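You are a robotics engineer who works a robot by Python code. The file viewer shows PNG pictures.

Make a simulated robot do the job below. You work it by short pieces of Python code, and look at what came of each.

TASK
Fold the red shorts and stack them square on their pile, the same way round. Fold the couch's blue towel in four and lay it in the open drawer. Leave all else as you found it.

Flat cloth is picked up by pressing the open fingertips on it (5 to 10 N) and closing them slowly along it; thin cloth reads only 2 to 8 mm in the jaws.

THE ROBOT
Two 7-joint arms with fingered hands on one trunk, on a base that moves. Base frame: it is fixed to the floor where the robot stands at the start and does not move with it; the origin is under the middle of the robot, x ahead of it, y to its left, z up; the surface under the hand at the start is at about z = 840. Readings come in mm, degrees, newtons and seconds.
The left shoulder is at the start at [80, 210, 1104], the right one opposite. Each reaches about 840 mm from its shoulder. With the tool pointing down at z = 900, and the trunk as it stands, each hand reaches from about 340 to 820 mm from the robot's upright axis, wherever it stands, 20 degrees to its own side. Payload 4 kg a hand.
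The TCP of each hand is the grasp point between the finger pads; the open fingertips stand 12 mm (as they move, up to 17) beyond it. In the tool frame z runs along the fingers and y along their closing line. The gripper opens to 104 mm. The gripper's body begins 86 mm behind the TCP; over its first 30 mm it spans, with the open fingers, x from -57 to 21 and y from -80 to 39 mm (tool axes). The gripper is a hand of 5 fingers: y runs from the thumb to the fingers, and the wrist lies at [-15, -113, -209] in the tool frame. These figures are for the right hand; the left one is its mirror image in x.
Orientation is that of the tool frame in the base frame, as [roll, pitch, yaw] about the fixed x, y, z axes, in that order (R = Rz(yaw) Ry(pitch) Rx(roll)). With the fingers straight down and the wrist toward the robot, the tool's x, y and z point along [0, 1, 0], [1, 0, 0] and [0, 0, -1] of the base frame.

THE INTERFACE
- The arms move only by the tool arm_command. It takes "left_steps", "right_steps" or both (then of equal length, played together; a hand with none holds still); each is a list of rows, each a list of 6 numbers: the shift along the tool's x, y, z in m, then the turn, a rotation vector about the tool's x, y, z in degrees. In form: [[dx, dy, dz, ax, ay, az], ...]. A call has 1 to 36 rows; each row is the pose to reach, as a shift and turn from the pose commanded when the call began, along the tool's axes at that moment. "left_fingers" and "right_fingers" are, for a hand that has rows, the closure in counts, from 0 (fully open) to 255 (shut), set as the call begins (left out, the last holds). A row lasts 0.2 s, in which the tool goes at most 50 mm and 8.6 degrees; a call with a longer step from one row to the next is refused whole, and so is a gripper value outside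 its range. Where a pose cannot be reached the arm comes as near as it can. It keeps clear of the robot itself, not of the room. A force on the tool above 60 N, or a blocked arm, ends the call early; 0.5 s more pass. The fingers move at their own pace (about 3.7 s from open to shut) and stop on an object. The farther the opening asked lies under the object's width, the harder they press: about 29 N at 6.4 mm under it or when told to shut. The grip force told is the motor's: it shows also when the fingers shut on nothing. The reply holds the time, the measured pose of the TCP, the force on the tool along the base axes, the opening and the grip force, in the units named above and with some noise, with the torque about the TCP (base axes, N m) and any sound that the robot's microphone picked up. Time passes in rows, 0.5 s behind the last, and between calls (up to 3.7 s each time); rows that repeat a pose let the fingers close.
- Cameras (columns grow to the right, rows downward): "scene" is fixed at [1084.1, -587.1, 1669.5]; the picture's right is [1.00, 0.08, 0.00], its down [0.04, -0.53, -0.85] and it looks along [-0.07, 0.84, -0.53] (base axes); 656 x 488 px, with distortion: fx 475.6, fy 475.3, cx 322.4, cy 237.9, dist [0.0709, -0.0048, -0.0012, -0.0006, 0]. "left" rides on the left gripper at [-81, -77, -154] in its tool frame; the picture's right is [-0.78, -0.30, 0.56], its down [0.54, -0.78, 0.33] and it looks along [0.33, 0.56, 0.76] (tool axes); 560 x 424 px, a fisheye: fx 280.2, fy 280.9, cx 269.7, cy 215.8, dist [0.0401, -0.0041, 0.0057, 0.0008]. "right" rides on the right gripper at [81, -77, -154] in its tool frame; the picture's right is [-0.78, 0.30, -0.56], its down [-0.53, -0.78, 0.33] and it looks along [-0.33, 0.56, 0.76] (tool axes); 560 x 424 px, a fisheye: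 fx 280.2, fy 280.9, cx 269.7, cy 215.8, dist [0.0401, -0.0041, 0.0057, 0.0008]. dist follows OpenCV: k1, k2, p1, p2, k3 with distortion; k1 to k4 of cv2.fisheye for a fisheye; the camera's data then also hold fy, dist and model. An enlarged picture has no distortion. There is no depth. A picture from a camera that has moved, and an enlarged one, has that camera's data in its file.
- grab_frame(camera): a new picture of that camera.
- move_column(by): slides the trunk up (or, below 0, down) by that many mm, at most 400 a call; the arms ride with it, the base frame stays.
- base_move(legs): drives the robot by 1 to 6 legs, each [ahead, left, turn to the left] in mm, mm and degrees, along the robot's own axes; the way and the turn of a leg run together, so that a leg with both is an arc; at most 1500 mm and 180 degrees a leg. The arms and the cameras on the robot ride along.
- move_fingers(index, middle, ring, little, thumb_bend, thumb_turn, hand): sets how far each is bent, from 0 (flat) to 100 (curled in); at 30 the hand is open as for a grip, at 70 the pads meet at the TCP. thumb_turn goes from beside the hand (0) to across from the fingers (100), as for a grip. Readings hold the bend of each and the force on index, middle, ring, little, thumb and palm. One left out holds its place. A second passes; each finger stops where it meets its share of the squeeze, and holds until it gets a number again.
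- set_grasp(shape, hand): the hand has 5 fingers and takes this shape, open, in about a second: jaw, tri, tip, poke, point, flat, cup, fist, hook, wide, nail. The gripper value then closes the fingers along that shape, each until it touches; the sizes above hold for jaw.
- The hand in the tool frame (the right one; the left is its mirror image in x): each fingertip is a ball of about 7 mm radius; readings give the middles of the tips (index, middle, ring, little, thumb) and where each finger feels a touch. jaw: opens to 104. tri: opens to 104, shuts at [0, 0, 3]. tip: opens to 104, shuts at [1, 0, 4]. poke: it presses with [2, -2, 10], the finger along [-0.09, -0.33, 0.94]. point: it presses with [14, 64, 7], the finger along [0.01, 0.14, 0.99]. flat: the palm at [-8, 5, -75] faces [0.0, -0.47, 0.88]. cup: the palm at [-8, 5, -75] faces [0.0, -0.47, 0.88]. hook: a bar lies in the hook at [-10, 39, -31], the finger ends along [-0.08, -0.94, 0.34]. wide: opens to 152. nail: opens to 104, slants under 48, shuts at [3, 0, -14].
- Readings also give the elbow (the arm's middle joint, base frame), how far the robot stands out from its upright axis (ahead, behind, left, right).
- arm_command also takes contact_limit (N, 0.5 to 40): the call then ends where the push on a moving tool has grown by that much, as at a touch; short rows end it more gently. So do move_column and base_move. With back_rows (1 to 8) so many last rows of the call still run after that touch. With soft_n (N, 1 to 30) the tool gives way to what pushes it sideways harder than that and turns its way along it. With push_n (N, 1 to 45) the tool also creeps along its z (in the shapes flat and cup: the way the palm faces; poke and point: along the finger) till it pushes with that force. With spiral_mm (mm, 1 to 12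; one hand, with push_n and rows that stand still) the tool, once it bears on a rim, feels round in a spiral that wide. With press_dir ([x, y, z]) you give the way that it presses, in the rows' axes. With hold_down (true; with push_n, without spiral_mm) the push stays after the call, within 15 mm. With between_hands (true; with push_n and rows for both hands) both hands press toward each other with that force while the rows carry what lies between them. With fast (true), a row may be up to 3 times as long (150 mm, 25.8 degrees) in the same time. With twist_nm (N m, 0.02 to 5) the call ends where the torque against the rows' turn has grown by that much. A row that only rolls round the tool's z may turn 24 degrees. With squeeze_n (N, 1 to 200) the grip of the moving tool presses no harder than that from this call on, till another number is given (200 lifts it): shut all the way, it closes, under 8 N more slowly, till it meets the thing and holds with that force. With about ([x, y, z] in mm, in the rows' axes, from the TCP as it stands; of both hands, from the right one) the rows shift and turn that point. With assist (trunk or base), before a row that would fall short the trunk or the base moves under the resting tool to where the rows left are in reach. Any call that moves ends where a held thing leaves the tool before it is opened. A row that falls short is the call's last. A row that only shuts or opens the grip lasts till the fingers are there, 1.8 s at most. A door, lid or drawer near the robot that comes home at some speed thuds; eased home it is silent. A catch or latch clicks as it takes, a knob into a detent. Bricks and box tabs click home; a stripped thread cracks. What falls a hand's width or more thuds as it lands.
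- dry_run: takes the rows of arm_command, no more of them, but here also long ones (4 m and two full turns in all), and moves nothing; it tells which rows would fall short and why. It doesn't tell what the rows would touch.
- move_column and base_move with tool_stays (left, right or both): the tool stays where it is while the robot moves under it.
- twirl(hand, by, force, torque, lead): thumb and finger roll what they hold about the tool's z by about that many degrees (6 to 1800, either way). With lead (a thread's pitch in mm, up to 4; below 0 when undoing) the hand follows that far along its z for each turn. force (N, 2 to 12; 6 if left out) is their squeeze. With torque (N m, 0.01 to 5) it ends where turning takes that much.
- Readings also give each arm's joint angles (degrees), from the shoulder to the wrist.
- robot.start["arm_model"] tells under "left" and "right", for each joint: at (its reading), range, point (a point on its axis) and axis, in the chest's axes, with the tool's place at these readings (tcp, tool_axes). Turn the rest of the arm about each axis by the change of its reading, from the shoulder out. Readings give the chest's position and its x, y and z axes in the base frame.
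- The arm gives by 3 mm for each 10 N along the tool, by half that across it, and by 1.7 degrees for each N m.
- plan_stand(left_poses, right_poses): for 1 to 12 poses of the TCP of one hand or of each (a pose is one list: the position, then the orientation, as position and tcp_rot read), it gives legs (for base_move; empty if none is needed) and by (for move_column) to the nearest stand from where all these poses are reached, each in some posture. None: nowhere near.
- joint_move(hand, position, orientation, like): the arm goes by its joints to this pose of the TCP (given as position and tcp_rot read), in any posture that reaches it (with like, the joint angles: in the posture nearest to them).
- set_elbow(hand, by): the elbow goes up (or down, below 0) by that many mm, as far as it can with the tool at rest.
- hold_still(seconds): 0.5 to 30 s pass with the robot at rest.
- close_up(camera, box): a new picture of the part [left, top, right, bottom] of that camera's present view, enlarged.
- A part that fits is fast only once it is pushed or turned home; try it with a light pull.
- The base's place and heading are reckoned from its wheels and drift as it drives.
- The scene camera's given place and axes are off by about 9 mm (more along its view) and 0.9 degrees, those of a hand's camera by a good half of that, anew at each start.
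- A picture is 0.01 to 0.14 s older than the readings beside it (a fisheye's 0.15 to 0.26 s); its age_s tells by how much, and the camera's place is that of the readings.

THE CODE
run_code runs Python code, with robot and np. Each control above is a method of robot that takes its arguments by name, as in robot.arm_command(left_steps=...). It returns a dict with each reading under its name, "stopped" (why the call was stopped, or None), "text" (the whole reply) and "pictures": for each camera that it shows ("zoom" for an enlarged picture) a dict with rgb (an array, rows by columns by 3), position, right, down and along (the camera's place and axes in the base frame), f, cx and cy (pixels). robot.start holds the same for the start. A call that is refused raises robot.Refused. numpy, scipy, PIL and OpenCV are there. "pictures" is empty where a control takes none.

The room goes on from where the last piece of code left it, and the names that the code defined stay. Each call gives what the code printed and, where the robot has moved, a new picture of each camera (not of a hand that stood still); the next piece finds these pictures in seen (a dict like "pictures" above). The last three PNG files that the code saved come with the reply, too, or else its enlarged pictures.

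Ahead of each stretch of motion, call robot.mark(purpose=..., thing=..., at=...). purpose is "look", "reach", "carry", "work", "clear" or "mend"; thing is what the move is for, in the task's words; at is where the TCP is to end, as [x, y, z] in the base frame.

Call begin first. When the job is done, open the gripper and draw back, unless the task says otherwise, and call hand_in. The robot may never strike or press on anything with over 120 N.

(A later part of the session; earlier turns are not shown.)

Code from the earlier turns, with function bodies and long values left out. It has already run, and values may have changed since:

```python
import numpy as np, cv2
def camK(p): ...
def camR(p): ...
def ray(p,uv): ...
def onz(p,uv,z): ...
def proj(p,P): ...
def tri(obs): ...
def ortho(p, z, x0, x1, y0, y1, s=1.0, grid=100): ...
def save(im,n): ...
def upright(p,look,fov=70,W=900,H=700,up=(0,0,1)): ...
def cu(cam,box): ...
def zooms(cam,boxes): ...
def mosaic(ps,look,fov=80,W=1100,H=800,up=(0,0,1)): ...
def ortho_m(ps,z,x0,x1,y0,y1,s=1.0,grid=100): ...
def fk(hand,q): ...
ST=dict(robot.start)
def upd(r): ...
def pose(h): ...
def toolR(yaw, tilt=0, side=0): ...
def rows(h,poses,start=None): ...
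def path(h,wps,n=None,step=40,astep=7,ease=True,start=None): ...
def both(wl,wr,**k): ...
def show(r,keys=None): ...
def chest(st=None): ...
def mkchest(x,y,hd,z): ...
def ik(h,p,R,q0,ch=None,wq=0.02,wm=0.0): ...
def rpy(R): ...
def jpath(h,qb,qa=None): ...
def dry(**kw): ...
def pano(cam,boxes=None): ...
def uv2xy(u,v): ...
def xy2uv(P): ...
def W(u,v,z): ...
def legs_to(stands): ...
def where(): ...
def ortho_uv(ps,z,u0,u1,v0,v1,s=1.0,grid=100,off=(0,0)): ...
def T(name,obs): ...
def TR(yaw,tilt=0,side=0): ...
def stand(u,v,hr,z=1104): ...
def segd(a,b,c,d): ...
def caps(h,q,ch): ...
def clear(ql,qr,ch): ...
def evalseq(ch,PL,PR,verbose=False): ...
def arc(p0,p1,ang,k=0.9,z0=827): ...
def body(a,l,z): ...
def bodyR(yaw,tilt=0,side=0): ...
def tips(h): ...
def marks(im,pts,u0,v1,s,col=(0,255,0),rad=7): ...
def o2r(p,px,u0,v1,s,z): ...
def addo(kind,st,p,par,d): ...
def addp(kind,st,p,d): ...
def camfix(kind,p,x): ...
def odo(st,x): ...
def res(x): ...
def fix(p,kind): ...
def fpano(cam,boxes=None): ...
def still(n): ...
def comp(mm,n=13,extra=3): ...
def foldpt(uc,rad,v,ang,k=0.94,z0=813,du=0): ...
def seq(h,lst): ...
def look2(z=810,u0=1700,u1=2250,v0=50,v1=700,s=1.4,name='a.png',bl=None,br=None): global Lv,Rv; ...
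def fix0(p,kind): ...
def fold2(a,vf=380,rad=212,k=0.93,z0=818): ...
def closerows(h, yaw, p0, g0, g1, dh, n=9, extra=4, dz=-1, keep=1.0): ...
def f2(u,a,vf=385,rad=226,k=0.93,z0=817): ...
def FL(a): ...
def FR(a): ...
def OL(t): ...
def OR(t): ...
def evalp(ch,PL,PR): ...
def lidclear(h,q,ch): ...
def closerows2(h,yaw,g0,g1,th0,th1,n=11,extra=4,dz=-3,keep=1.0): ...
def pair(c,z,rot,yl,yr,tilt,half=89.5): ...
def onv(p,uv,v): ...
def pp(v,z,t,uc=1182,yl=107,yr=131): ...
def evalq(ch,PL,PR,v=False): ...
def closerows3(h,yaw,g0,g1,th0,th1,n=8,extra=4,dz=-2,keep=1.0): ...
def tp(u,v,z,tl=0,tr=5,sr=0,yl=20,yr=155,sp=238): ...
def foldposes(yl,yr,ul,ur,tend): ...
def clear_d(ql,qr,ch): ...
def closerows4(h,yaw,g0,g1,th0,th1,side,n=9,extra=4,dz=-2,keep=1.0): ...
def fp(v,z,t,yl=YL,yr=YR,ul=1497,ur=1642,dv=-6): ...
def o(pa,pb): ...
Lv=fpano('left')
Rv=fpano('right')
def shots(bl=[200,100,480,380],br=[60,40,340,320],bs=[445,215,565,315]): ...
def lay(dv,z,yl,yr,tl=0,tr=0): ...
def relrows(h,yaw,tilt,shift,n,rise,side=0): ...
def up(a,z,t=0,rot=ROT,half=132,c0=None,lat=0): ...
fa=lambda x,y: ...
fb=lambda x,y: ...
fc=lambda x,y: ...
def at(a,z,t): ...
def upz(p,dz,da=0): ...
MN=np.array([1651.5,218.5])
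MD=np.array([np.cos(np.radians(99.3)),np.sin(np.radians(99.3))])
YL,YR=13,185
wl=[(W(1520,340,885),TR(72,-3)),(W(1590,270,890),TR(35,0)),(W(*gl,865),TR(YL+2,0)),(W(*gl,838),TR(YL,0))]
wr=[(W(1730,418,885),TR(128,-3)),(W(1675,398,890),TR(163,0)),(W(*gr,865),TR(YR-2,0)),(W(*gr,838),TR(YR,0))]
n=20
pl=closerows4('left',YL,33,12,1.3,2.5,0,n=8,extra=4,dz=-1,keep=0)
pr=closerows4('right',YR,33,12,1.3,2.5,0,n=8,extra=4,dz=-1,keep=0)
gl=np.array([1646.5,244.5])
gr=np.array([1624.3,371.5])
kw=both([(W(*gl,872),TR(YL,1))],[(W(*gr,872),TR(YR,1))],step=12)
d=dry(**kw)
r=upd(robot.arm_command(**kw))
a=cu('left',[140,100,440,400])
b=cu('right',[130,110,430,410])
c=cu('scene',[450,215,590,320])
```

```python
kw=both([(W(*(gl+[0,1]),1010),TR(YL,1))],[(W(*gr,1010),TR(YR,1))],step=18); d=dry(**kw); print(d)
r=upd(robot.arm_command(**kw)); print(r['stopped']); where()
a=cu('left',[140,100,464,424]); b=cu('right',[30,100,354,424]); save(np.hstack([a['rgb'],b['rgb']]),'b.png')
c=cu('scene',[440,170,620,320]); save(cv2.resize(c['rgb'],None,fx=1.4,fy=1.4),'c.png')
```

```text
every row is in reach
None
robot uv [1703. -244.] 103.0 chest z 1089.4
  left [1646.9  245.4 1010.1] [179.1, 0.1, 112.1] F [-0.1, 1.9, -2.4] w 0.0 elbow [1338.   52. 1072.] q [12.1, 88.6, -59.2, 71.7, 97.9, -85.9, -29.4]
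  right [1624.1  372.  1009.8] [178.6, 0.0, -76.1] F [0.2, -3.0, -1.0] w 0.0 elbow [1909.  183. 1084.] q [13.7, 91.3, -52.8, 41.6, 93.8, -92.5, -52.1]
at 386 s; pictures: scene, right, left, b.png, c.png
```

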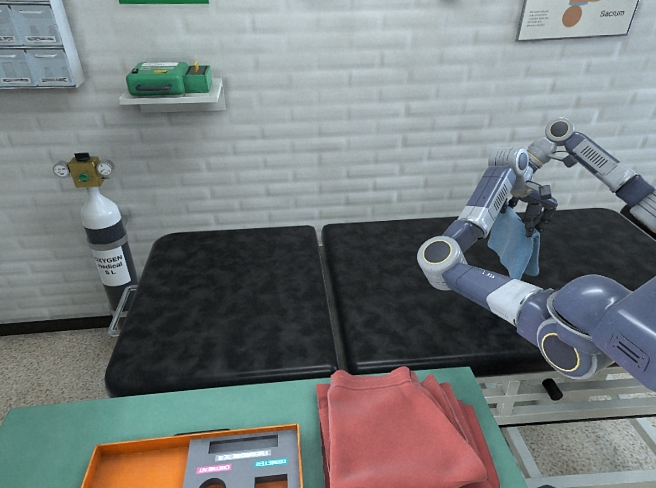

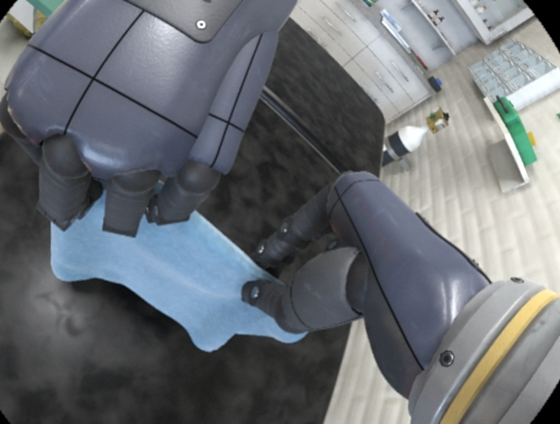

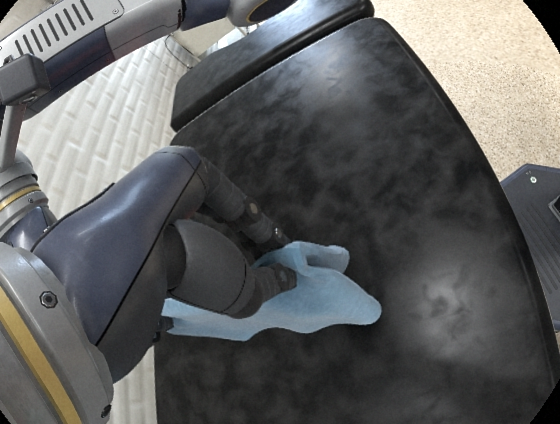

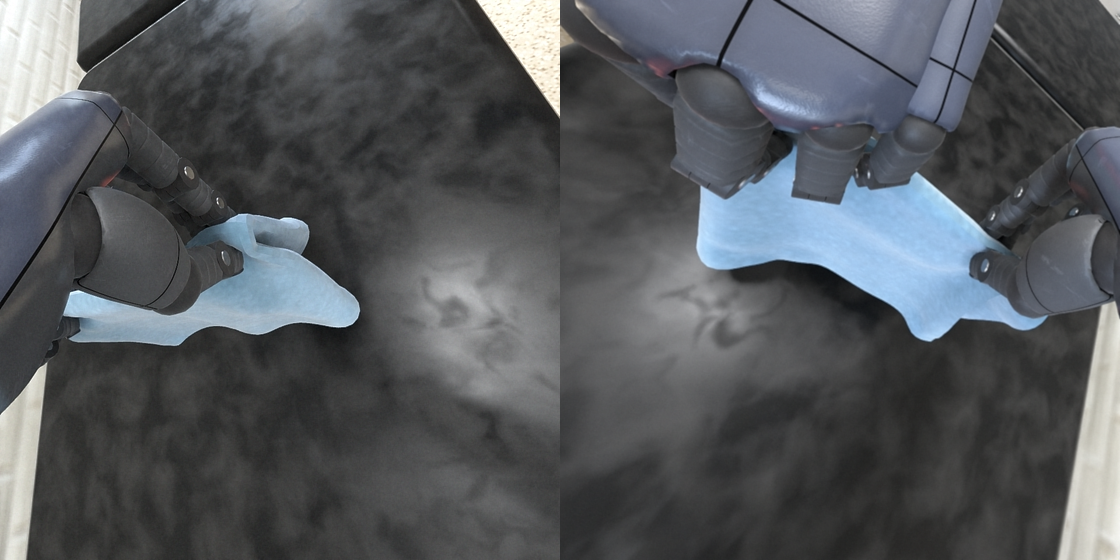

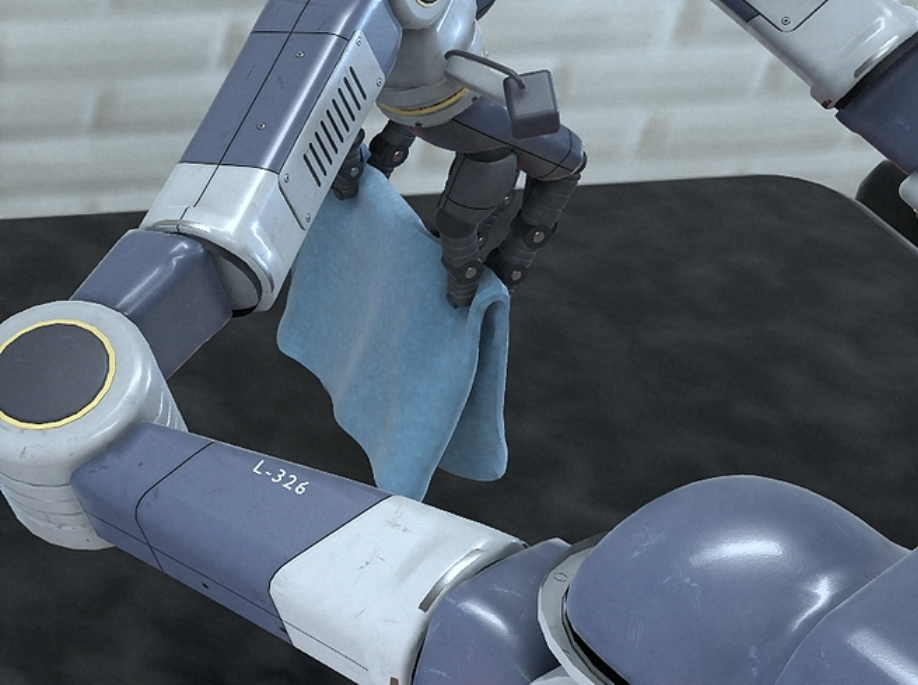

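```python
print([(k,ST[k]) for k in ST if not k.startswith(('left','right','text','pictures'))])
lg=legs_to([(1725,-800,101),(1660,-1220,98),(1450,-1335,95)]); print(lg)
robot.mark(purpose='carry',thing='blue towel',at=[float(a) for a in W(1200,-770,725)])
r=upd(robot.base_move(legs=lg)); print(r['stopped']); where()
look2(800,850,1650,-1250,-550,0.85)
```

```text
[('stopped', None), ('clock', 384.0), ('trunk travel left (down, up)', [-465.0, 375.0]), ('robot x, y, heading', [1719.8, 25.3, 112.0]), ('stands out', [680.0, 270.0, 370.0, 370.0]), ('chest position', [1719.0, 30.5, 1089.4]), ('chest axes', [[-0.3751, 0.927, -0.0034], [-0.927, -0.3751, 0.0003], [-0.001, 0.0033, 1.0]]), ('arm_model', {'left': {'at': [-90.57, -66.48, 144.46, 116.18, 78.64, -111.15, 7.39], 'range': [[-107.0, 107.0], [-66.0, 124.0], [-147.0, 147.0], [2.0, 147.0], [-164.0, 164.0], [-115.0, 115.0], [-172.0, 172.0]], 'point': [[77.5, 207.8, 70.6], [77.6, 208.0, 0.6], [78.5, 290.6, -35.1], [68.9, 476.9, -133.5], [113.4, 446.1, -51.7], [219.2, 421.7, 121.0], [261.6, 421.8, 65.2]], 'axis': [[-0.0022, -0.0018, 1.0], [-0.9999, 0.0099, -0.0021], [-0.0099, -0.9176, 0.3974], [0.8125, -0.239, -0.5316], [-0.5187, 0.1197, -0.8465], [-0.1008, -0.9918, -0.0785], [-0.6047, -0.0016, 0.7964]], 'slides': [False, False, False, False, False, False, False], 'tcp': [333.5, 407.1, -87.8], 'tool_axes': [[-0.0017, 1.0, 0.0007], [1.0, 0.0017, 0.0037], [0.0037, 0.0007, -1.0]]}, 'right': {'at': [-43.95, 70.66, 24.86, 70.72, -39.92, -97.72, 7.33], 'range': [[-107.0, 107.0], [-66.0, 124.0], [-147.0, 147.0], [2.0, 147.0], [-164.0, 164.0], [-115.0, 115.0], [-172.0, 172.0]], 'point': [[77.5, -212.2, 69.9], [77.6, -212.0, -0.1], [138.8, -153.0, -29.7], [271.5, -13.5, -115.8], [329.4, -14.4, -36.7], [472.7, 11.4, 106.2], [515.0, 11.4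, 50.4]], 'axis': [[0.0022, 0.0018, -1.0], [0.694, -0.72, 0.0002], [0.68, 0.6555, -0.3285], [0.5303, -0.7491, -0.3969], [0.7024, 0.1262, 0.7005], [0.1021, -0.9918, 0.0763], [0.6037, 0.0008, -0.7972]], 'slides': [False, False, False, False, False, False, False], 'tcp': [586.7, 26.6, -102.8], 'tool_axes': [[-0.0004, 1.0, 0.0007], [1.0, 0.0004, 0.0023], [0.0023, 0.0007, -1.0]]}}), ('cut short', 'leg 1')]
[[-548.4919786878116, 93.66782340446115, -2.0], [-403.5579557286331, 133.4438015289671, -3.0], [-90.49842593115858, 221.69378282809296, -3.0]]
None
robot uv [ 1462. -1349.] 96.7 chest z 1089.5
  left [1460.  -855.7 1010. ] [179.0, 0.1, 105.8] F [1.0, 1.5, -1.3] w 0.0 elbow [ 1132. -1015.  1072.] q [12.0, 88.6, -59.1, 71.5, 97.9, -86.0, -29.6]
  right [1450.9 -727.8 1010. ] [178.7, 0.1, -82.3] F [0.7, -2.1, -1.5] w 0.0 elbow [1715. -947. 1084.] q [13.7, 91.3, -52.8, 41.6, 93.8, -92.5, -52.2]
at 396 s; pictures: scene, right, left, a.png
```

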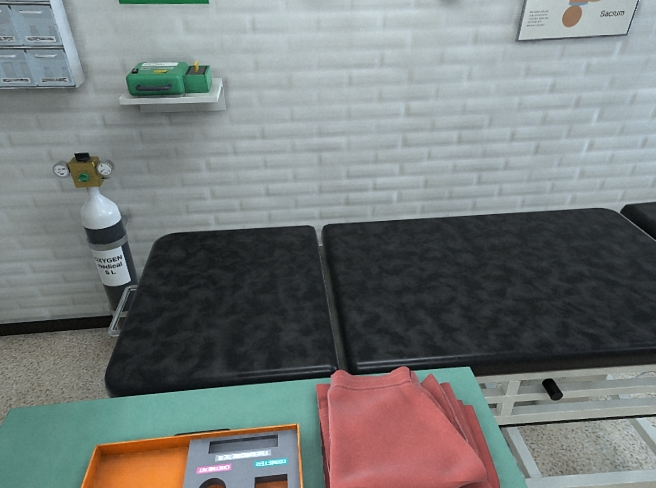

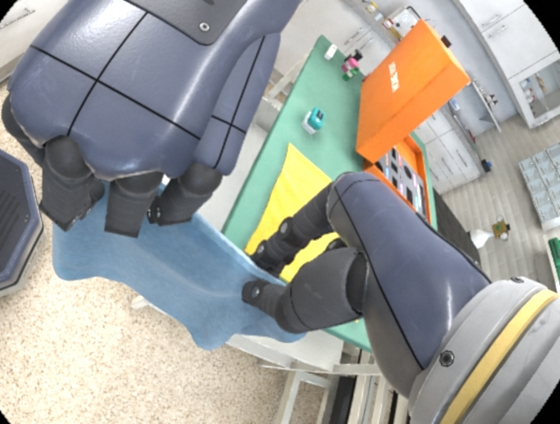

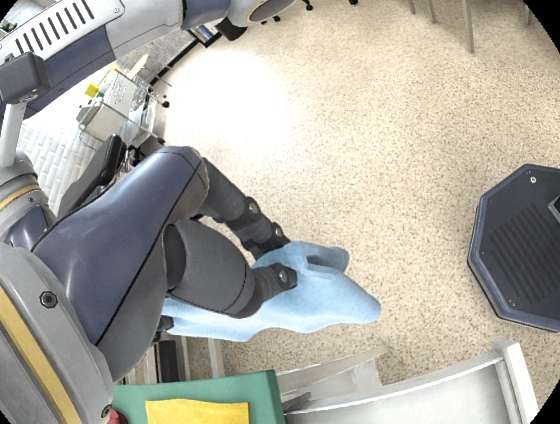

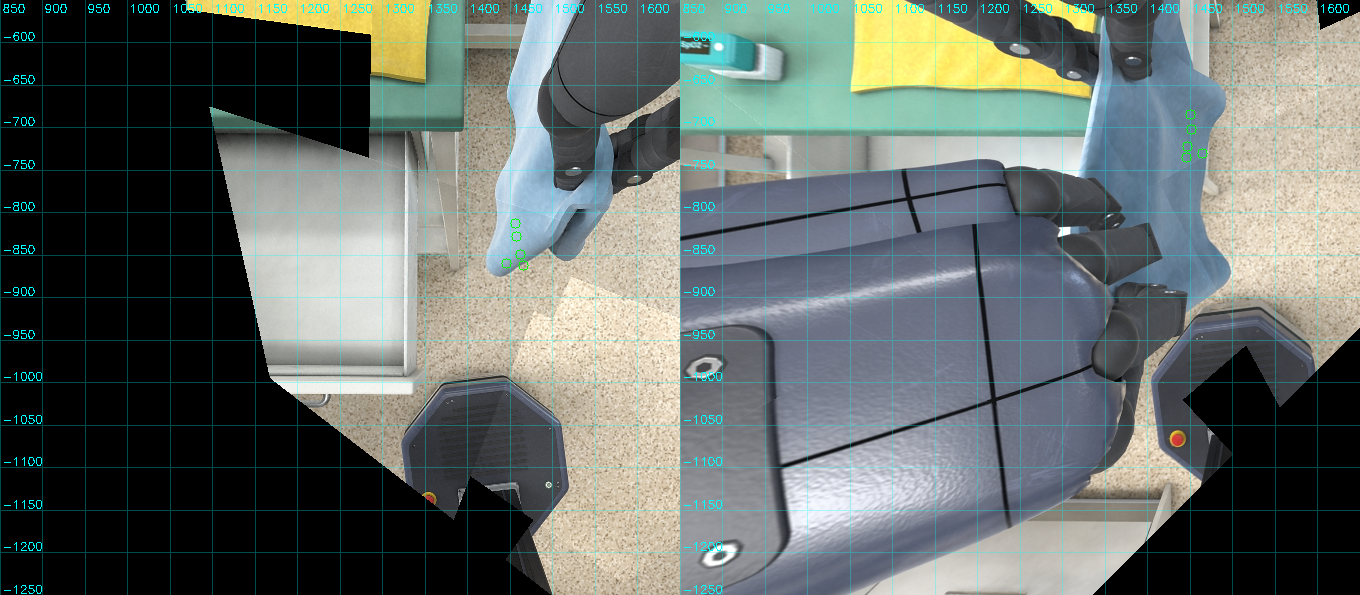

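```python
for bu,bv,zc in [(1190,-1380,1090),(1190,-1400,1090),(1150,-1400,1090),(1190,-1400,1020)]:
    seq=[(1010,1000),(1010,860),(1100,780),(1200,730)]
    print(bu,bv,zc,evalq(stand(bu,bv,93,zc),[(W(u,-931,z),TR(3.7,0)) for u,z in seq],[(W(u,-803,z),TR(175.7,0)) for u,z in seq],True))
rr=fpano('right'); 
r0=fix(robot.grab_frame(camera='right')['pictures']['right'],'right')
save(ortho_uv(rr,0,500,1900,-2100,-900,0.7,100),'a.png')
```

```text
[ 44.2  82.2 -55.   84.9 107.1 -98.9 -43.6] 0.0 [  750. -1124.  1039.] | [-15.5  95.1 -56.5  24.6  86.7 -81.4 -43.6] 0.1 [ 1319. -1002.  1106.] 37
[ 50.3  67.1 -70.   89.2  96.6 -87.  -54.2] 0.0 [  747. -1164.   968.] | [-12.1  79.6 -60.2  32.   85.1 -69.5 -46.5] 0.0 [ 1338. -1004.  1027.] 36
[ 41.1  60.3 -80.3  88.2  87.3 -72.3 -49.3] 0.0 [  784. -1141.   940.] | [  3.7  68.1 -64.8  45.8  85.3 -66.6 -51.6] 0.0 [ 1418. -1016.   971.] 36
[ 25.   58.  -84.5  80.6  81.3 -60.2 -41.6] 0.0 [  841. -1099.   931.] | [ 18.2  61.3 -67.9  51.2  86.5 -67.6 -61.8] 0.0 [ 1483. -1045.   940.] 37
1190 -1380 1090 {'err': 0.1, 'el': 24.6, 'clear': 36, 'marg': 16.1}
[ 41.5  83.  -55.1  79.8 106.  -99.1 -46.1] 0.0 [  759. -1134.  1043.] | [-21.2  98.6 -52.4   9.2  83.3 -81.6 -52.3] 0.2 [ 1289. -1032.  1124.] 37
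[ 47.1  67.9 -68.7  84.1  96.4 -87.3 -56.1] 0.0 [  755. -1171.   972.] | [-16.5  81.9 -55.2  20.5  83.6 -70.4 -53.5] 0.0 [ 1314. -1027.  1037.] 37
[ 37.9  61.  -78.   83.1  88.1 -73.  -51.7] 0.0 [  793. -1149.   942.] | [ -0.2  69.5 -60.3  37.3  84.6 -67.9 -56.7] 0.0 [ 1400. -1033.   976.] 36
[ 22.3  58.5 -81.7  75.5  82.9 -61.2 -45. ] 0.0 [  852. -1112.   932.] | [ 14.   62.7 -63.6  43.3  86.3 -68.9 -66. ] 0.0 [ 1465. -1056.   945.] 37
1190 -1400 1090 {'err': 0.2, 'el': 9.2, 'clear': 36, 'marg': 7.2}
[ 37.2  83.5 -56.1  81.4 104.8 -95.9 -41.4] 0.0 [  734. -1118.  1046.] | [-11.   94.9 -55.5  24.6  87.7 -83.6 -47.4] 0.1 [ 1301. -1016.  1105.] 37
[ 42.7  68.3 -69.9  85.7  95.1 -83.9 -50.9] 0.0 [  727. -1154.   974.] | [ -7.6  79.3 -59.2  32.1  86.1 -71.8 -50.7] 0.0 [ 1321. -1020.  1025.] 37
[ 32.1  61.8 -78.6  82.4  86.7 -69.8 -46.8] 0.0 [  771. -1129.   946.] | [  6.8  68.4 -63.   42.9  86.5 -69.4 -57.5] 0.0 [ 1394. -1037.   972.] 36
[ 15.3  59.7 -81.2  72.2  82.2 -58.7 -41.2] 0.0 [  839. -1095.   937.] | [ 19.6  62.4 -64.9  45.4  87.7 -71.  -68.9] 0.0 [ 1449. -1065.   944.] 37
1150 -1400 1090 {'err': 0.1, 'el': 24.6, 'clear': 36, 'marg': 19.1}
[  37.8   91.3  -48.9   72.9  109.4 -105.2  -42.8] 0.0 [  771. -1116.  1015.] | [-23.7 106.9 -50.7   3.   81.6 -85.1 -52.3] 9.9 [ 1281. -1045.  1096.] 31
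[ 44.5  75.  -61.6  83.5 101.1 -93.4 -50.6] 0.0 [  754. -1152.   935.] | [-17.3  89.  -53.5  19.1  83.  -76.3 -50.7] 0.0 [ 1309. -1024.  1004.] 37
[ 36.5  67.8 -71.8  86.1  92.4 -79.1 -45.5] 0.0 [  788. -1133.   902.] | [  1.   75.5 -59.1  41.3  85.2 -73.9 -50.9] 0.0 [ 1404. -1023.   936.] 36
[ 22.3  65.4 -77.5  80.6  85.9 -67.3 -38.6] 0.0 [  845. -1097.   892.] | [ 16.1  68.5 -63.   49.7  87.4 -74.5 -58.8] 0.0 [ 1477. -1047.   902.] 37
1190 -1400 1020 {'err': 9.9, 'el': 3.0, 'clear': 31, 'marg': 1.0}
at 396 s; pictures: a.png
```

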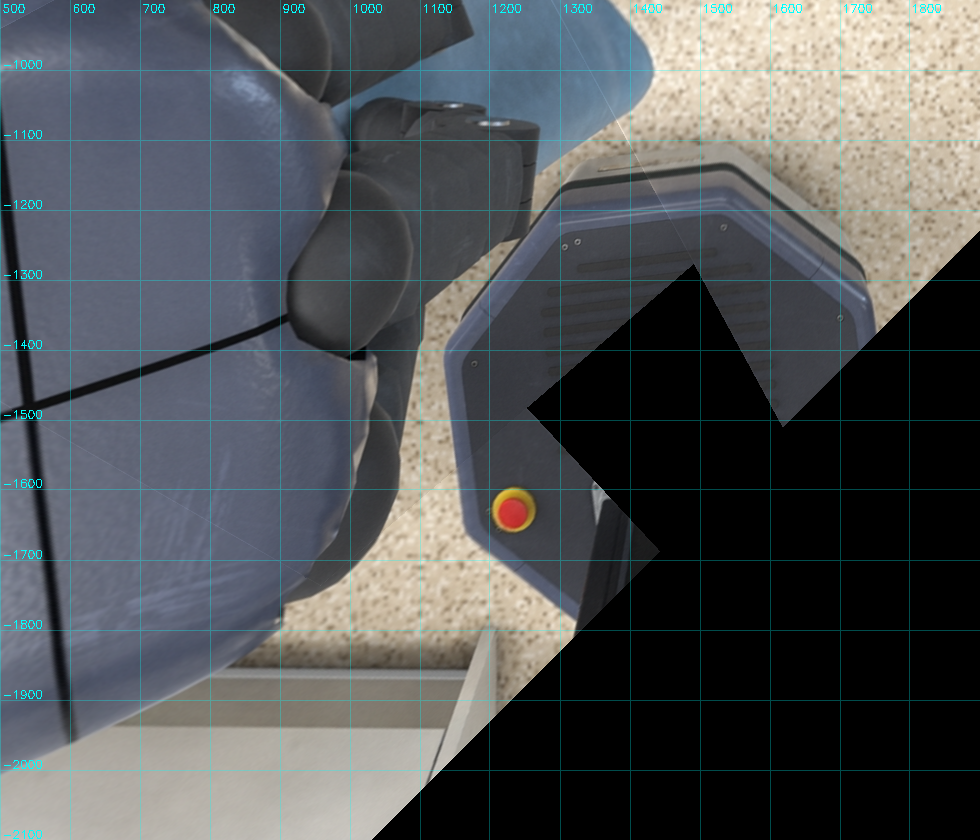

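```python
lg=legs_to([(1110,-1395,93)]); print(lg)
r=upd(robot.base_move(legs=lg)); print(r['stopped']); where()
look2(800,850,1450,-1100,-600,1.15)
L1=Lv; R1=Rv
```

```text
[[-15.585316213709511, 354.9498201109611, -3.6999999999999886]]
None
robot uv [ 1107. -1388.] 92.9 chest z 1089.4
  left [1138.  -899.  1009.9] [179.0, 0.2, 101.9] F [0.7, 1.4, -1.5] w 0.0 elbow [  800. -1035.  1072.] q [12.1, 88.6, -59.1, 71.5, 97.9, -86.0, -29.6]
  right [1137.9 -771.2 1009.7] [178.7, 0.0, -86.2] F [-0.3, -3.1, -0.5] w 0.0 elbow [ 1386. -1008.  1084.] q [13.8, 91.3, -52.8, 41.7, 93.7, -92.5, -52.1]
at 401 s; pictures: scene, right, left, a.png
```

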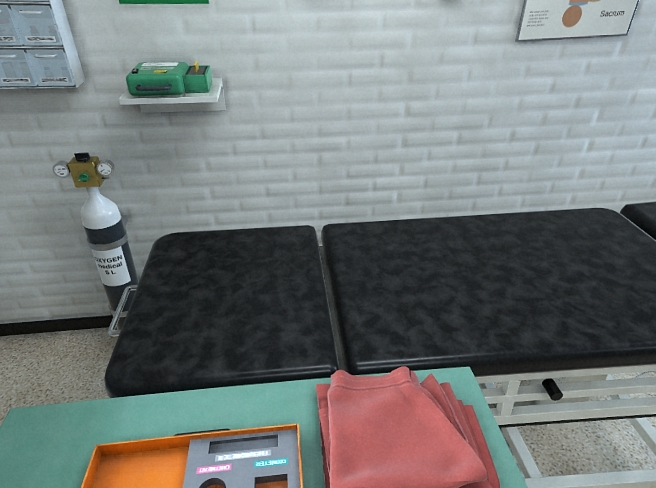

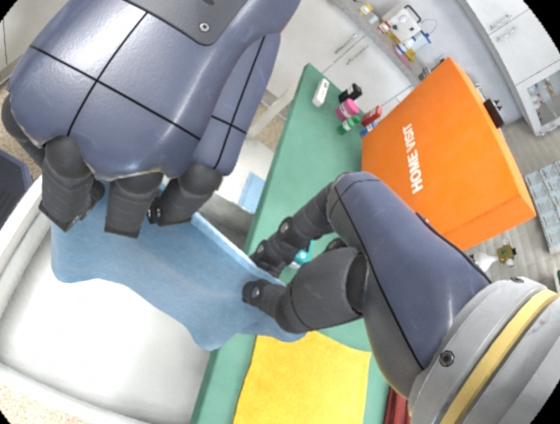

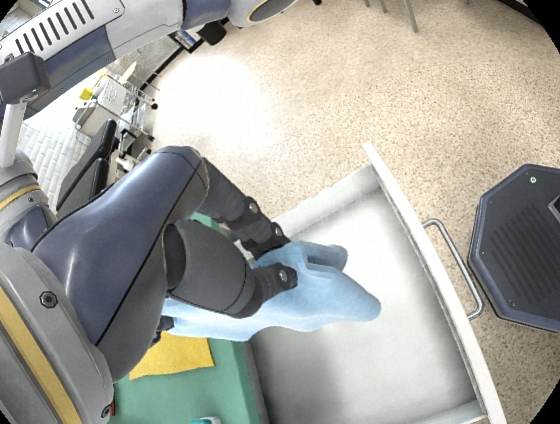

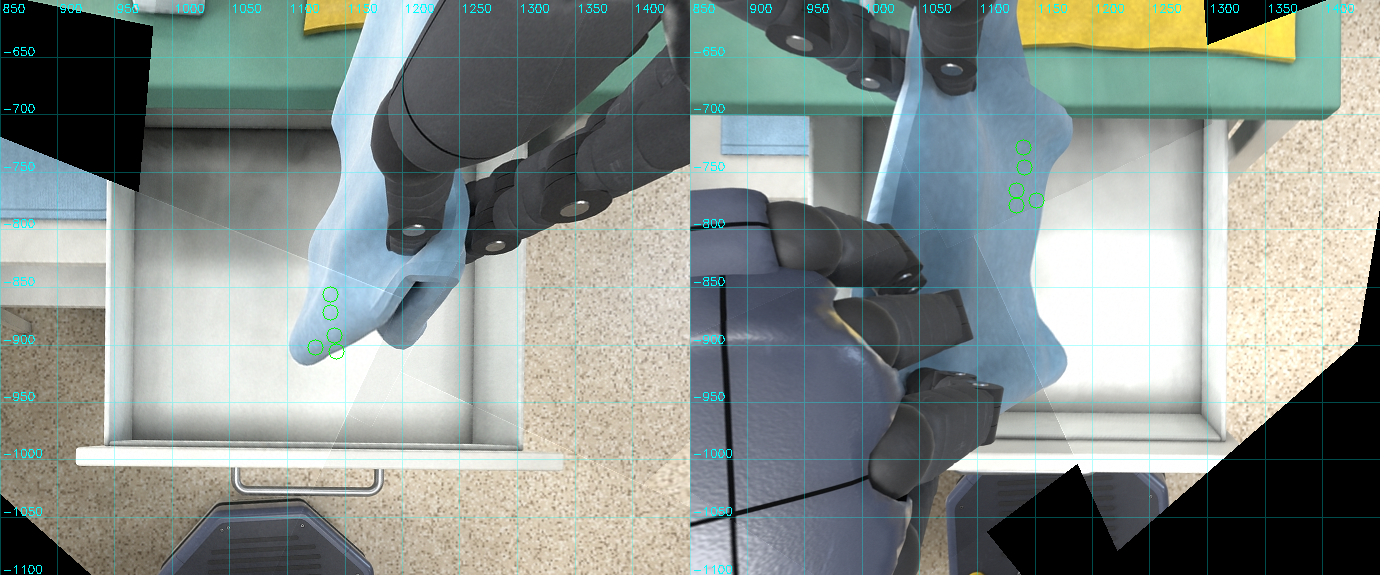

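```python
VL,VR=-927,-799.5
def dp(u,z,dv=0,t=0): return (W(u,VL+dv,z),TR(3.3,1+t)),(W(u,VR+dv,z),TR(175.2,1-t))
ws=[dp(1100,995,6),dp(1050,950),dp(1012,890),dp(1014,852),dp(1045,824),dp(1100,786)]
kw=both([w[0] for w in ws],[w[1] for w in ws],step=18); d=dry(**kw); print(len(kw['left_steps']),d)
w2=ws+[dp(1160,745),dp(1195,728)]
print(dry(**both([w[0] for w in w2],[w[1] for w in w2],n=36)))
if d.startswith('every'):
    robot.mark(purpose='carry',thing='blue towel',at=[float(a) for a in dp(1192,728)[1][0]])
    r=upd(robot.arm_command(**kw)); print(r['stopped']); where()
    look2(705,900,1350,-1030,-680,1.5)
    a=cu('left',[140,100,464,424]); b=cu('right',[30,100,354,424]); save(np.hstack([a['rgb'],b['rgb']]),'b.png')
```

```text
23 every row is in reach
every row is in reach
None
robot uv [ 1107. -1389.] 92.9 chest z 1089.5
  left [1099.9 -926.9  785.5] [179.1, 0.2, 102.4] F [0.9, 2.1, -1.8] w 0.0 elbow [  756. -1108.   927.] q [25.8, 58.3, -73.3, 83.9, 80.4, -71.4, -41.1]
  right [1099.6 -800.1  785.5] [178.6, 0.0, -85.7] F [-0.7, -1.5, 0.2] w 0.0 elbow [ 1389. -1042.   954.] q [15.6, 64.9, -61.1, 53.0, 84.2, -72.8, -57.0]
at 406 s; pictures: scene, right, left, a.png, b.png
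```

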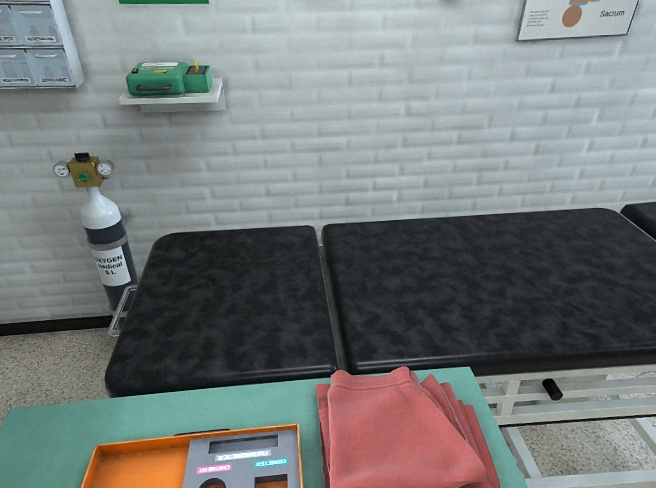

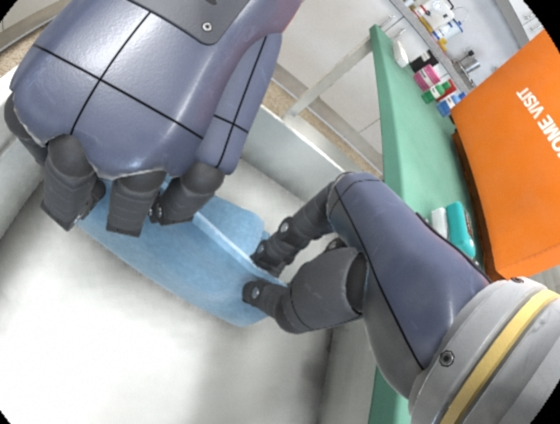

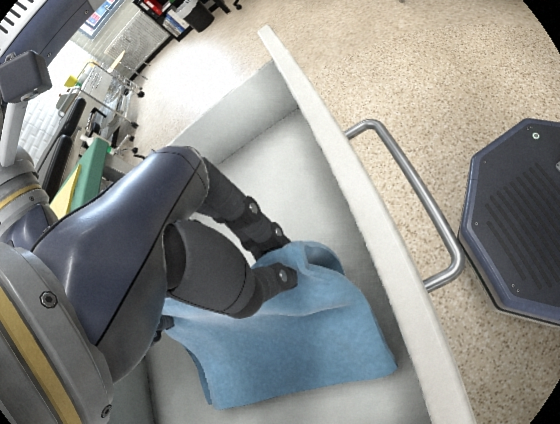

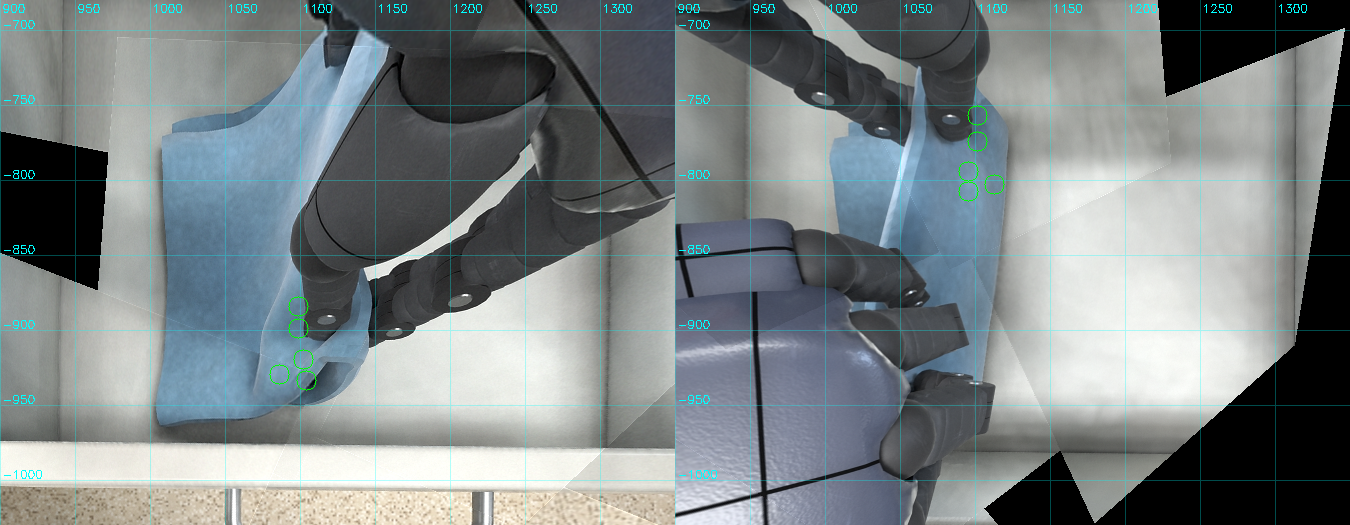

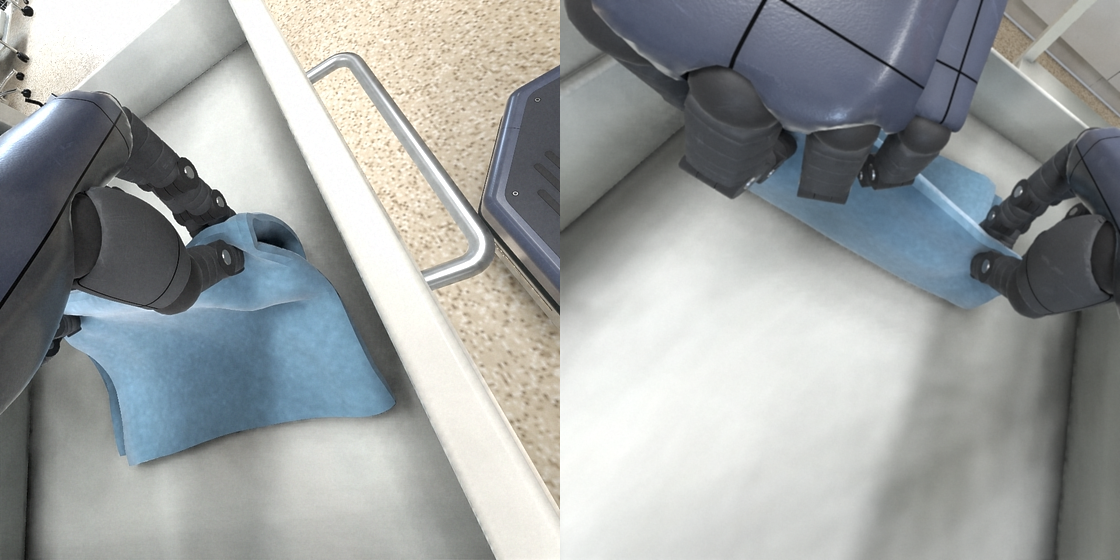

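```python
ws=[dp(1140,762),dp(1175,742),dp(1198,731)]
kw=both([w[0] for w in ws],[w[1] for w in ws],step=13); d=dry(**kw); print(len(kw['left_steps']),d)
if d.startswith('every'):
    r=upd(robot.arm_command(**kw)); print(r['stopped']); where()
    look2(712,980,1330,-1030,-680,1.9)
    a=cu('left',[140,100,464,424]); b=cu('right',[90,100,414,424]); save(np.hstack([a['rgb'],b['rgb']]),'b.png')
```

```text
11 every row is in reach
None
robot uv [ 1107. -1389.] 92.9 chest z 1089.5
  left [1198.9 -926.9  731.2] [179.0, -0.3, 102.3] F [-0.1, 2.1, -1.5] w 0.0 elbow [  826. -1082.   920.] q [8.6, 56.6, -75.2, 71.4, 75.5, -59.5, -37.5]
  right [1199.5 -799.7  732.1] [179.0, -0.1, -85.7] F [-2.2, -3.2, 0.4] w 0.0 elbow [ 1431. -1075.   928.] q [26.6, 59.3, -61.5, 51.2, 84.5, -75.3, -70.5]
at 409 s; pictures: scene, right, left, a.png, b.png
```

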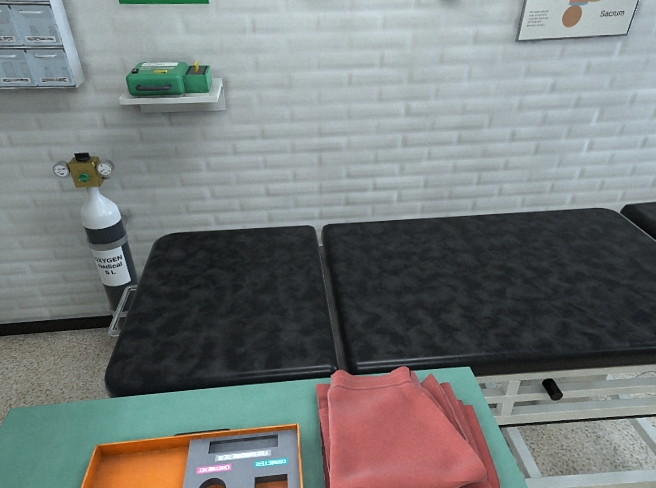

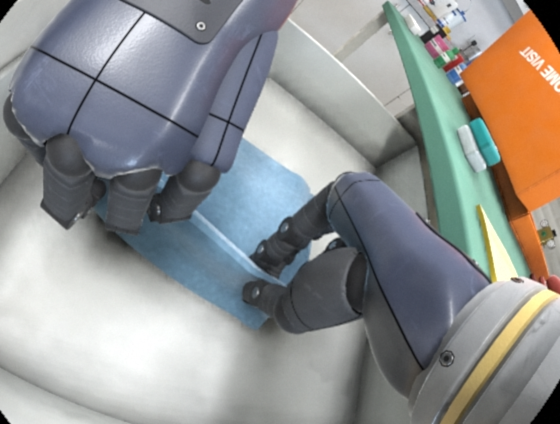

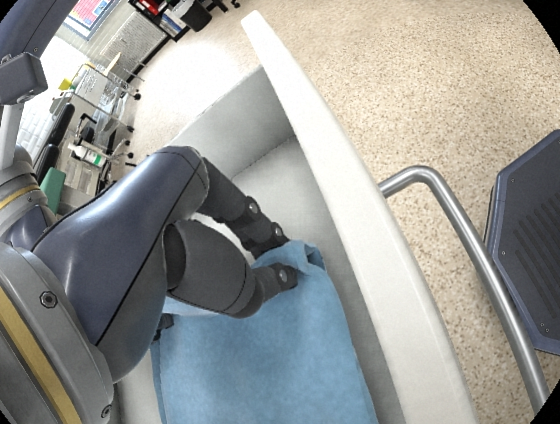

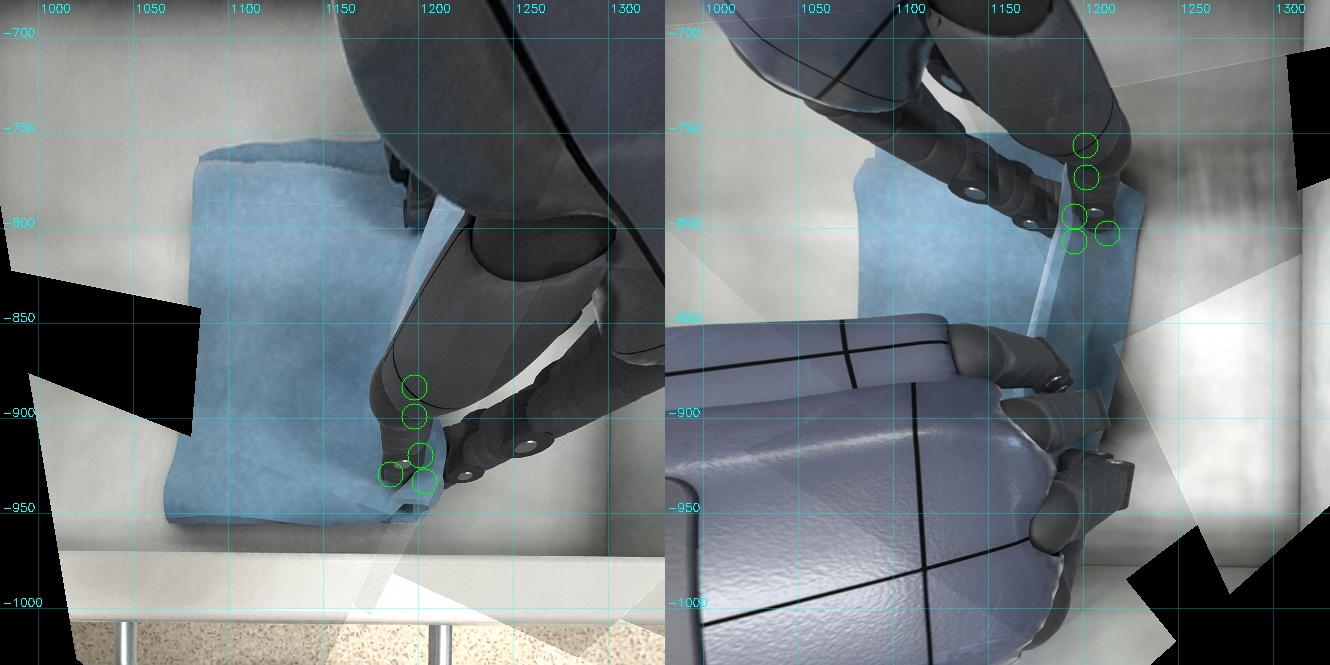

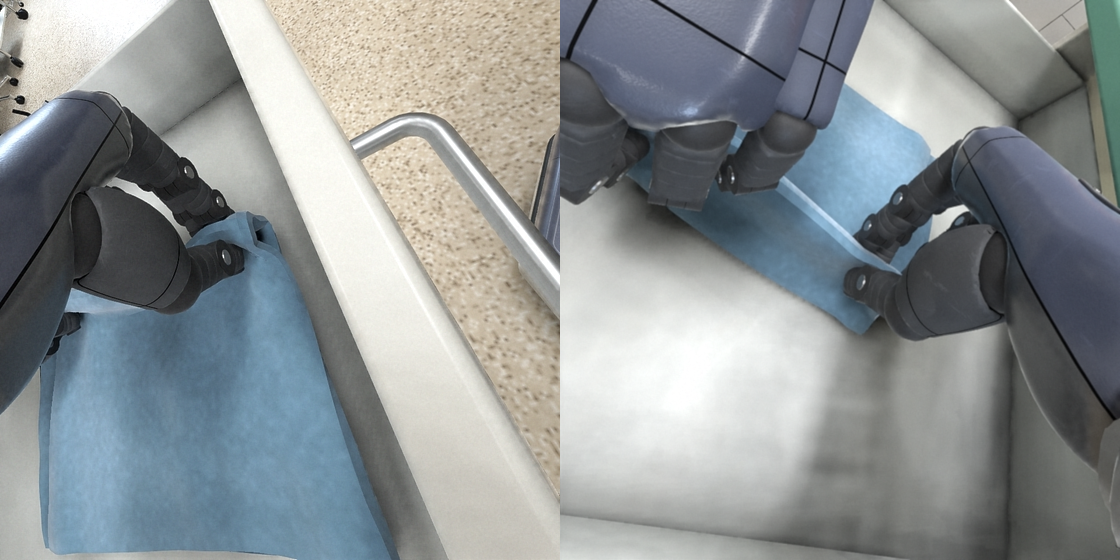

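```python
def enh(im,g=1.0):
    x=im.astype(np.float32); x=cv2.GaussianBlur(x,(0,0),1.2); lo,hi=np.percentile(x,[1,99]); return np.clip((x-lo)/(hi-lo)*255,0,255).astype(np.uint8)
a=cu('left',[270,220,400,424]); a2=cu('left',[120,290,260,424]); b=cu('right',[190,130,350,290]); b2=cu('right',[190,230,320,360])
save(np.hstack([cv2.resize(enh(a['rgb']),(700,700)),cv2.resize(enh(a2['rgb']),(700,700))]),'a.png'); save(np.hstack([cv2.resize(enh(b['rgb']),(700,700)),cv2.resize(enh(b2['rgb']),(700,700))]),'b.png')
```

```text
at 409 s; pictures: a.png, b.png
```

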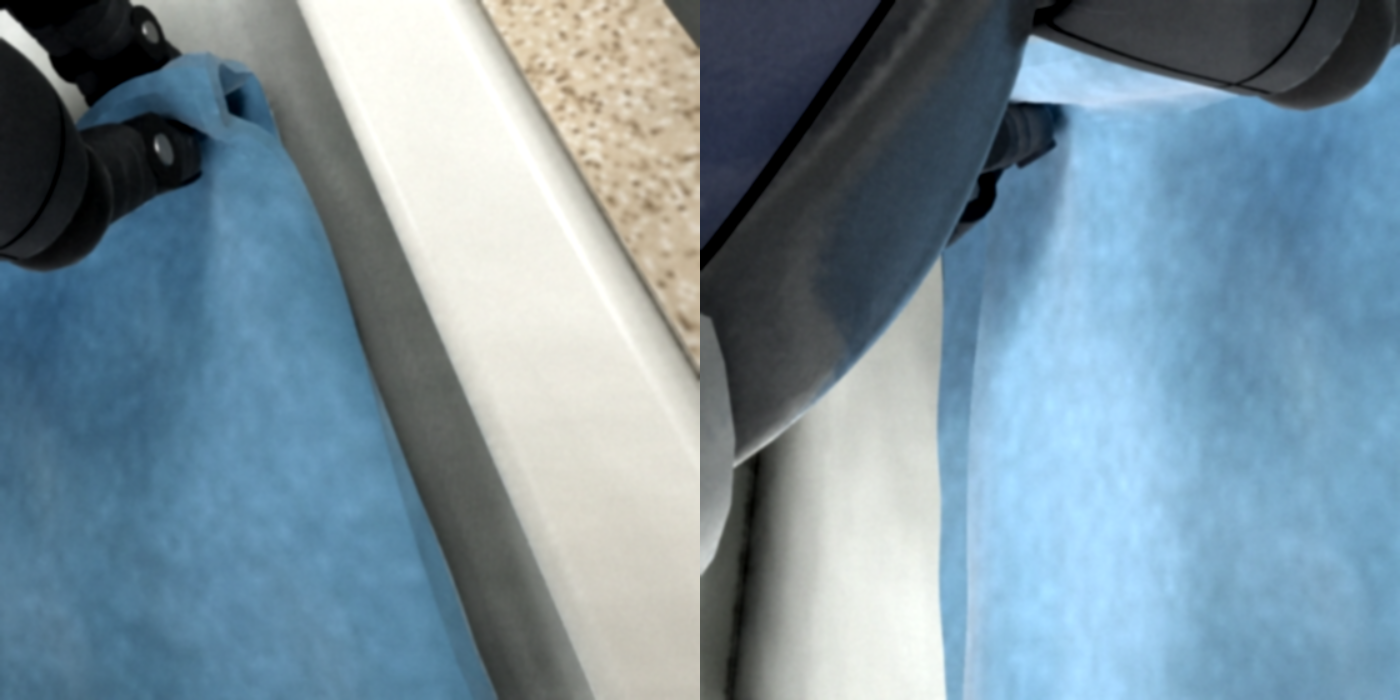

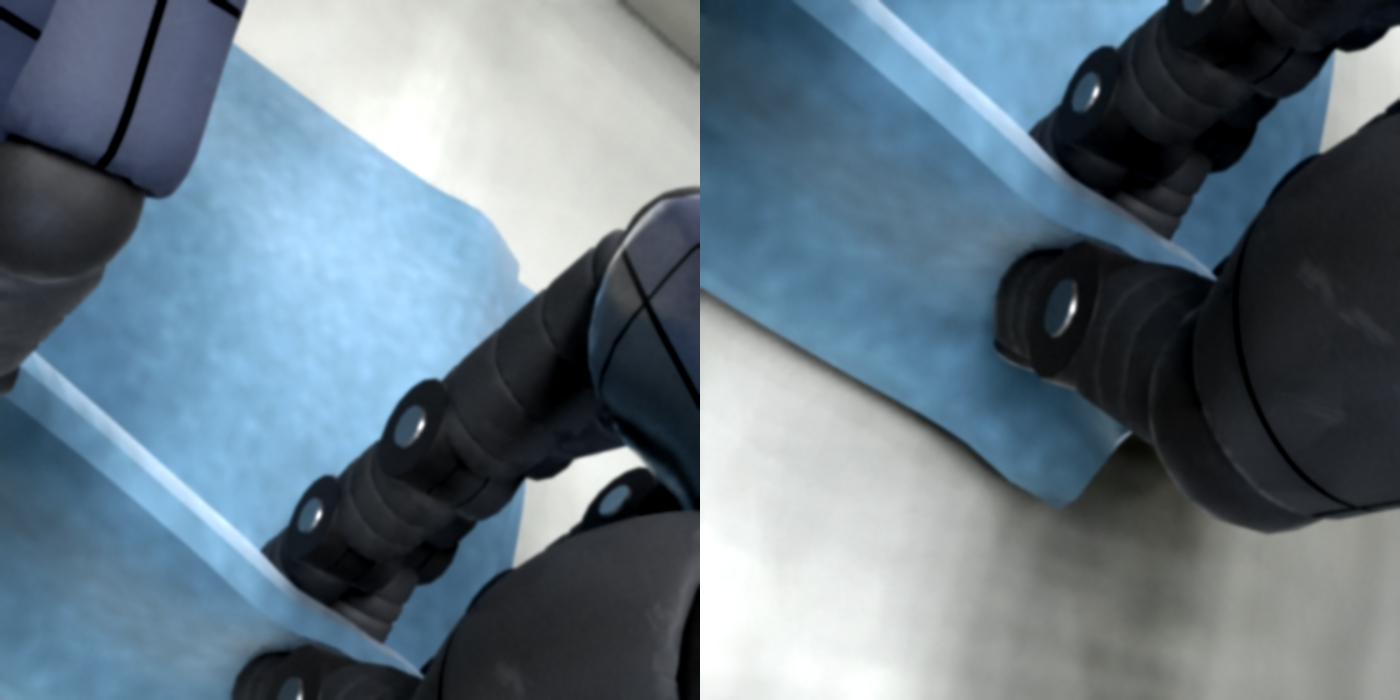

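```python
ws=[dp(1160,785,0,-3),dp(1075,865,0,-8),dp(975,925,0,-13),dp(905,922,0,-17),dp(892,885,0,-20),dp(905,850,0,-22)]
w2=[dp(940,838,0,-22),dp(975,820,0,-23),dp(1005,795,0,-24),dp(1050,768,0,-24),dp(1110,742,0,-24),dp(1170,730,0,-24)]
print(evalq(chest(),[w[0] for w in ws+w2],[w[1] for w in ws+w2],True))
kw=both([w[0] for w in ws],[w[1] for w in ws],step=22); d=dry(**kw); print(len(kw['left_steps']),d)
print(dry(**both([w[0] for w in ws+w2],[w[1] for w in ws+w2],n=36)))
```

```text
[ 15.4  67.5 -81.1  78.3  84.4 -63.2 -33.1] 0.0 [  791. -1064.   972.] | [ 25.   65.  -65.2  54.8  91.5 -73.6 -63.5] 0.0 [ 1433. -1056.   954.] 36
[ 25.8  76.6 -75.8  85.9  91.4 -77.3 -32.8] 0.0 [  740. -1073.  1016.] | [ 16.3  71.5 -61.2  55.7  93.8 -72.2 -53.2] 0.0 [ 1398. -1028.   984.] 36
[ 36.6  83.7 -69.8  86.9  98.5 -90.3 -38.8] 0.0 [  693. -1101.  1050.] | [  3.1  77.8 -57.3  48.   94.5 -68.2 -47.7] 0.0 [ 1334. -1007.  1015.] 36
[ 44.   84.6 -70.5  86.   98.9 -94.7 -46.4] 0.0 [  667. -1129.  1055.] | [ -7.1  78.2 -54.4  38.6  94.2 -62.4 -50.5] 0.0 [ 1282. -1009.  1016.] 35
[ 45.3  82.3 -75.4  86.8  95.  -92.  -48.2] 0.0 [  663. -1136.  1045.] | [ -8.6  73.2 -52.2  36.8  94.7 -58.2 -56.2] 0.0 [ 1276. -1017.   990.] 34
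[ 43.4  80.  -80.2  87.5  91.2 -88.1 -46.5] 0.0 [  670. -1130.  1035.] | [ -6.5  67.9 -50.8  38.2  95.6 -56.4 -61.5] 0.0 [ 1287. -1026.   964.] 34
[ 38.8  79.3 -81.9  87.5  89.7 -85.4 -42. ] 0.0 [  686. -1112.  1032.] | [ -0.8  64.8 -51.7  43.4  95.6 -58.  -62.4] 0.0 [ 1315. -1032.   950.] 34
[ 33.2  78.4 -84.3  86.4  87.2 -82.8 -37.6] 0.0 [  708. -1093.  1028.] | [  4.6  61.  -51.9  46.6  96.7 -59.4 -66. ] 0.0 [ 1339. -1042.   933.] 34
[ 27.9  76.6 -87.   84.2  84.3 -79.8 -34.4] 0.0 [  730. -1079.  1020.] | [  8.5  57.4 -51.6  47.1  98.  -60.8 -71.4] 0.0 [ 1356. -1055.   917.] 34
[ 20.3  74.3 -88.7  79.9  81.4 -76.3 -30.9] 0.0 [  764. -1062.  1008.] | [ 13.8  54.3 -51.7  47.   98.9 -63.9 -77.1] 0.0 [ 1376. -1069.   903.] 34
[  9.4  72.  -88.9  72.1  79.  -72.9 -27.5] 0.0 [  817. -1045.   997.] | [ 20.2  52.  -51.4  45.2  99.8 -69.  -84.3] 0.0 [ 1398. -1085.   894.] 34
[ -2.1  71.3 -87.   62.5  78.1 -71.2 -25.7] 0.0 [  873. -1035.   993.] | [ 25.9  51.8 -50.8  42.4 100.5 -74.8 -90. ] 0.0 [ 1419. -1094.   893.] 34
{'err': 0, 'el': 36.8, 'clear': 34, 'marg': 20.3}
25 every row is in reach
every row is in reach
at 409 s; pictures: scene
```

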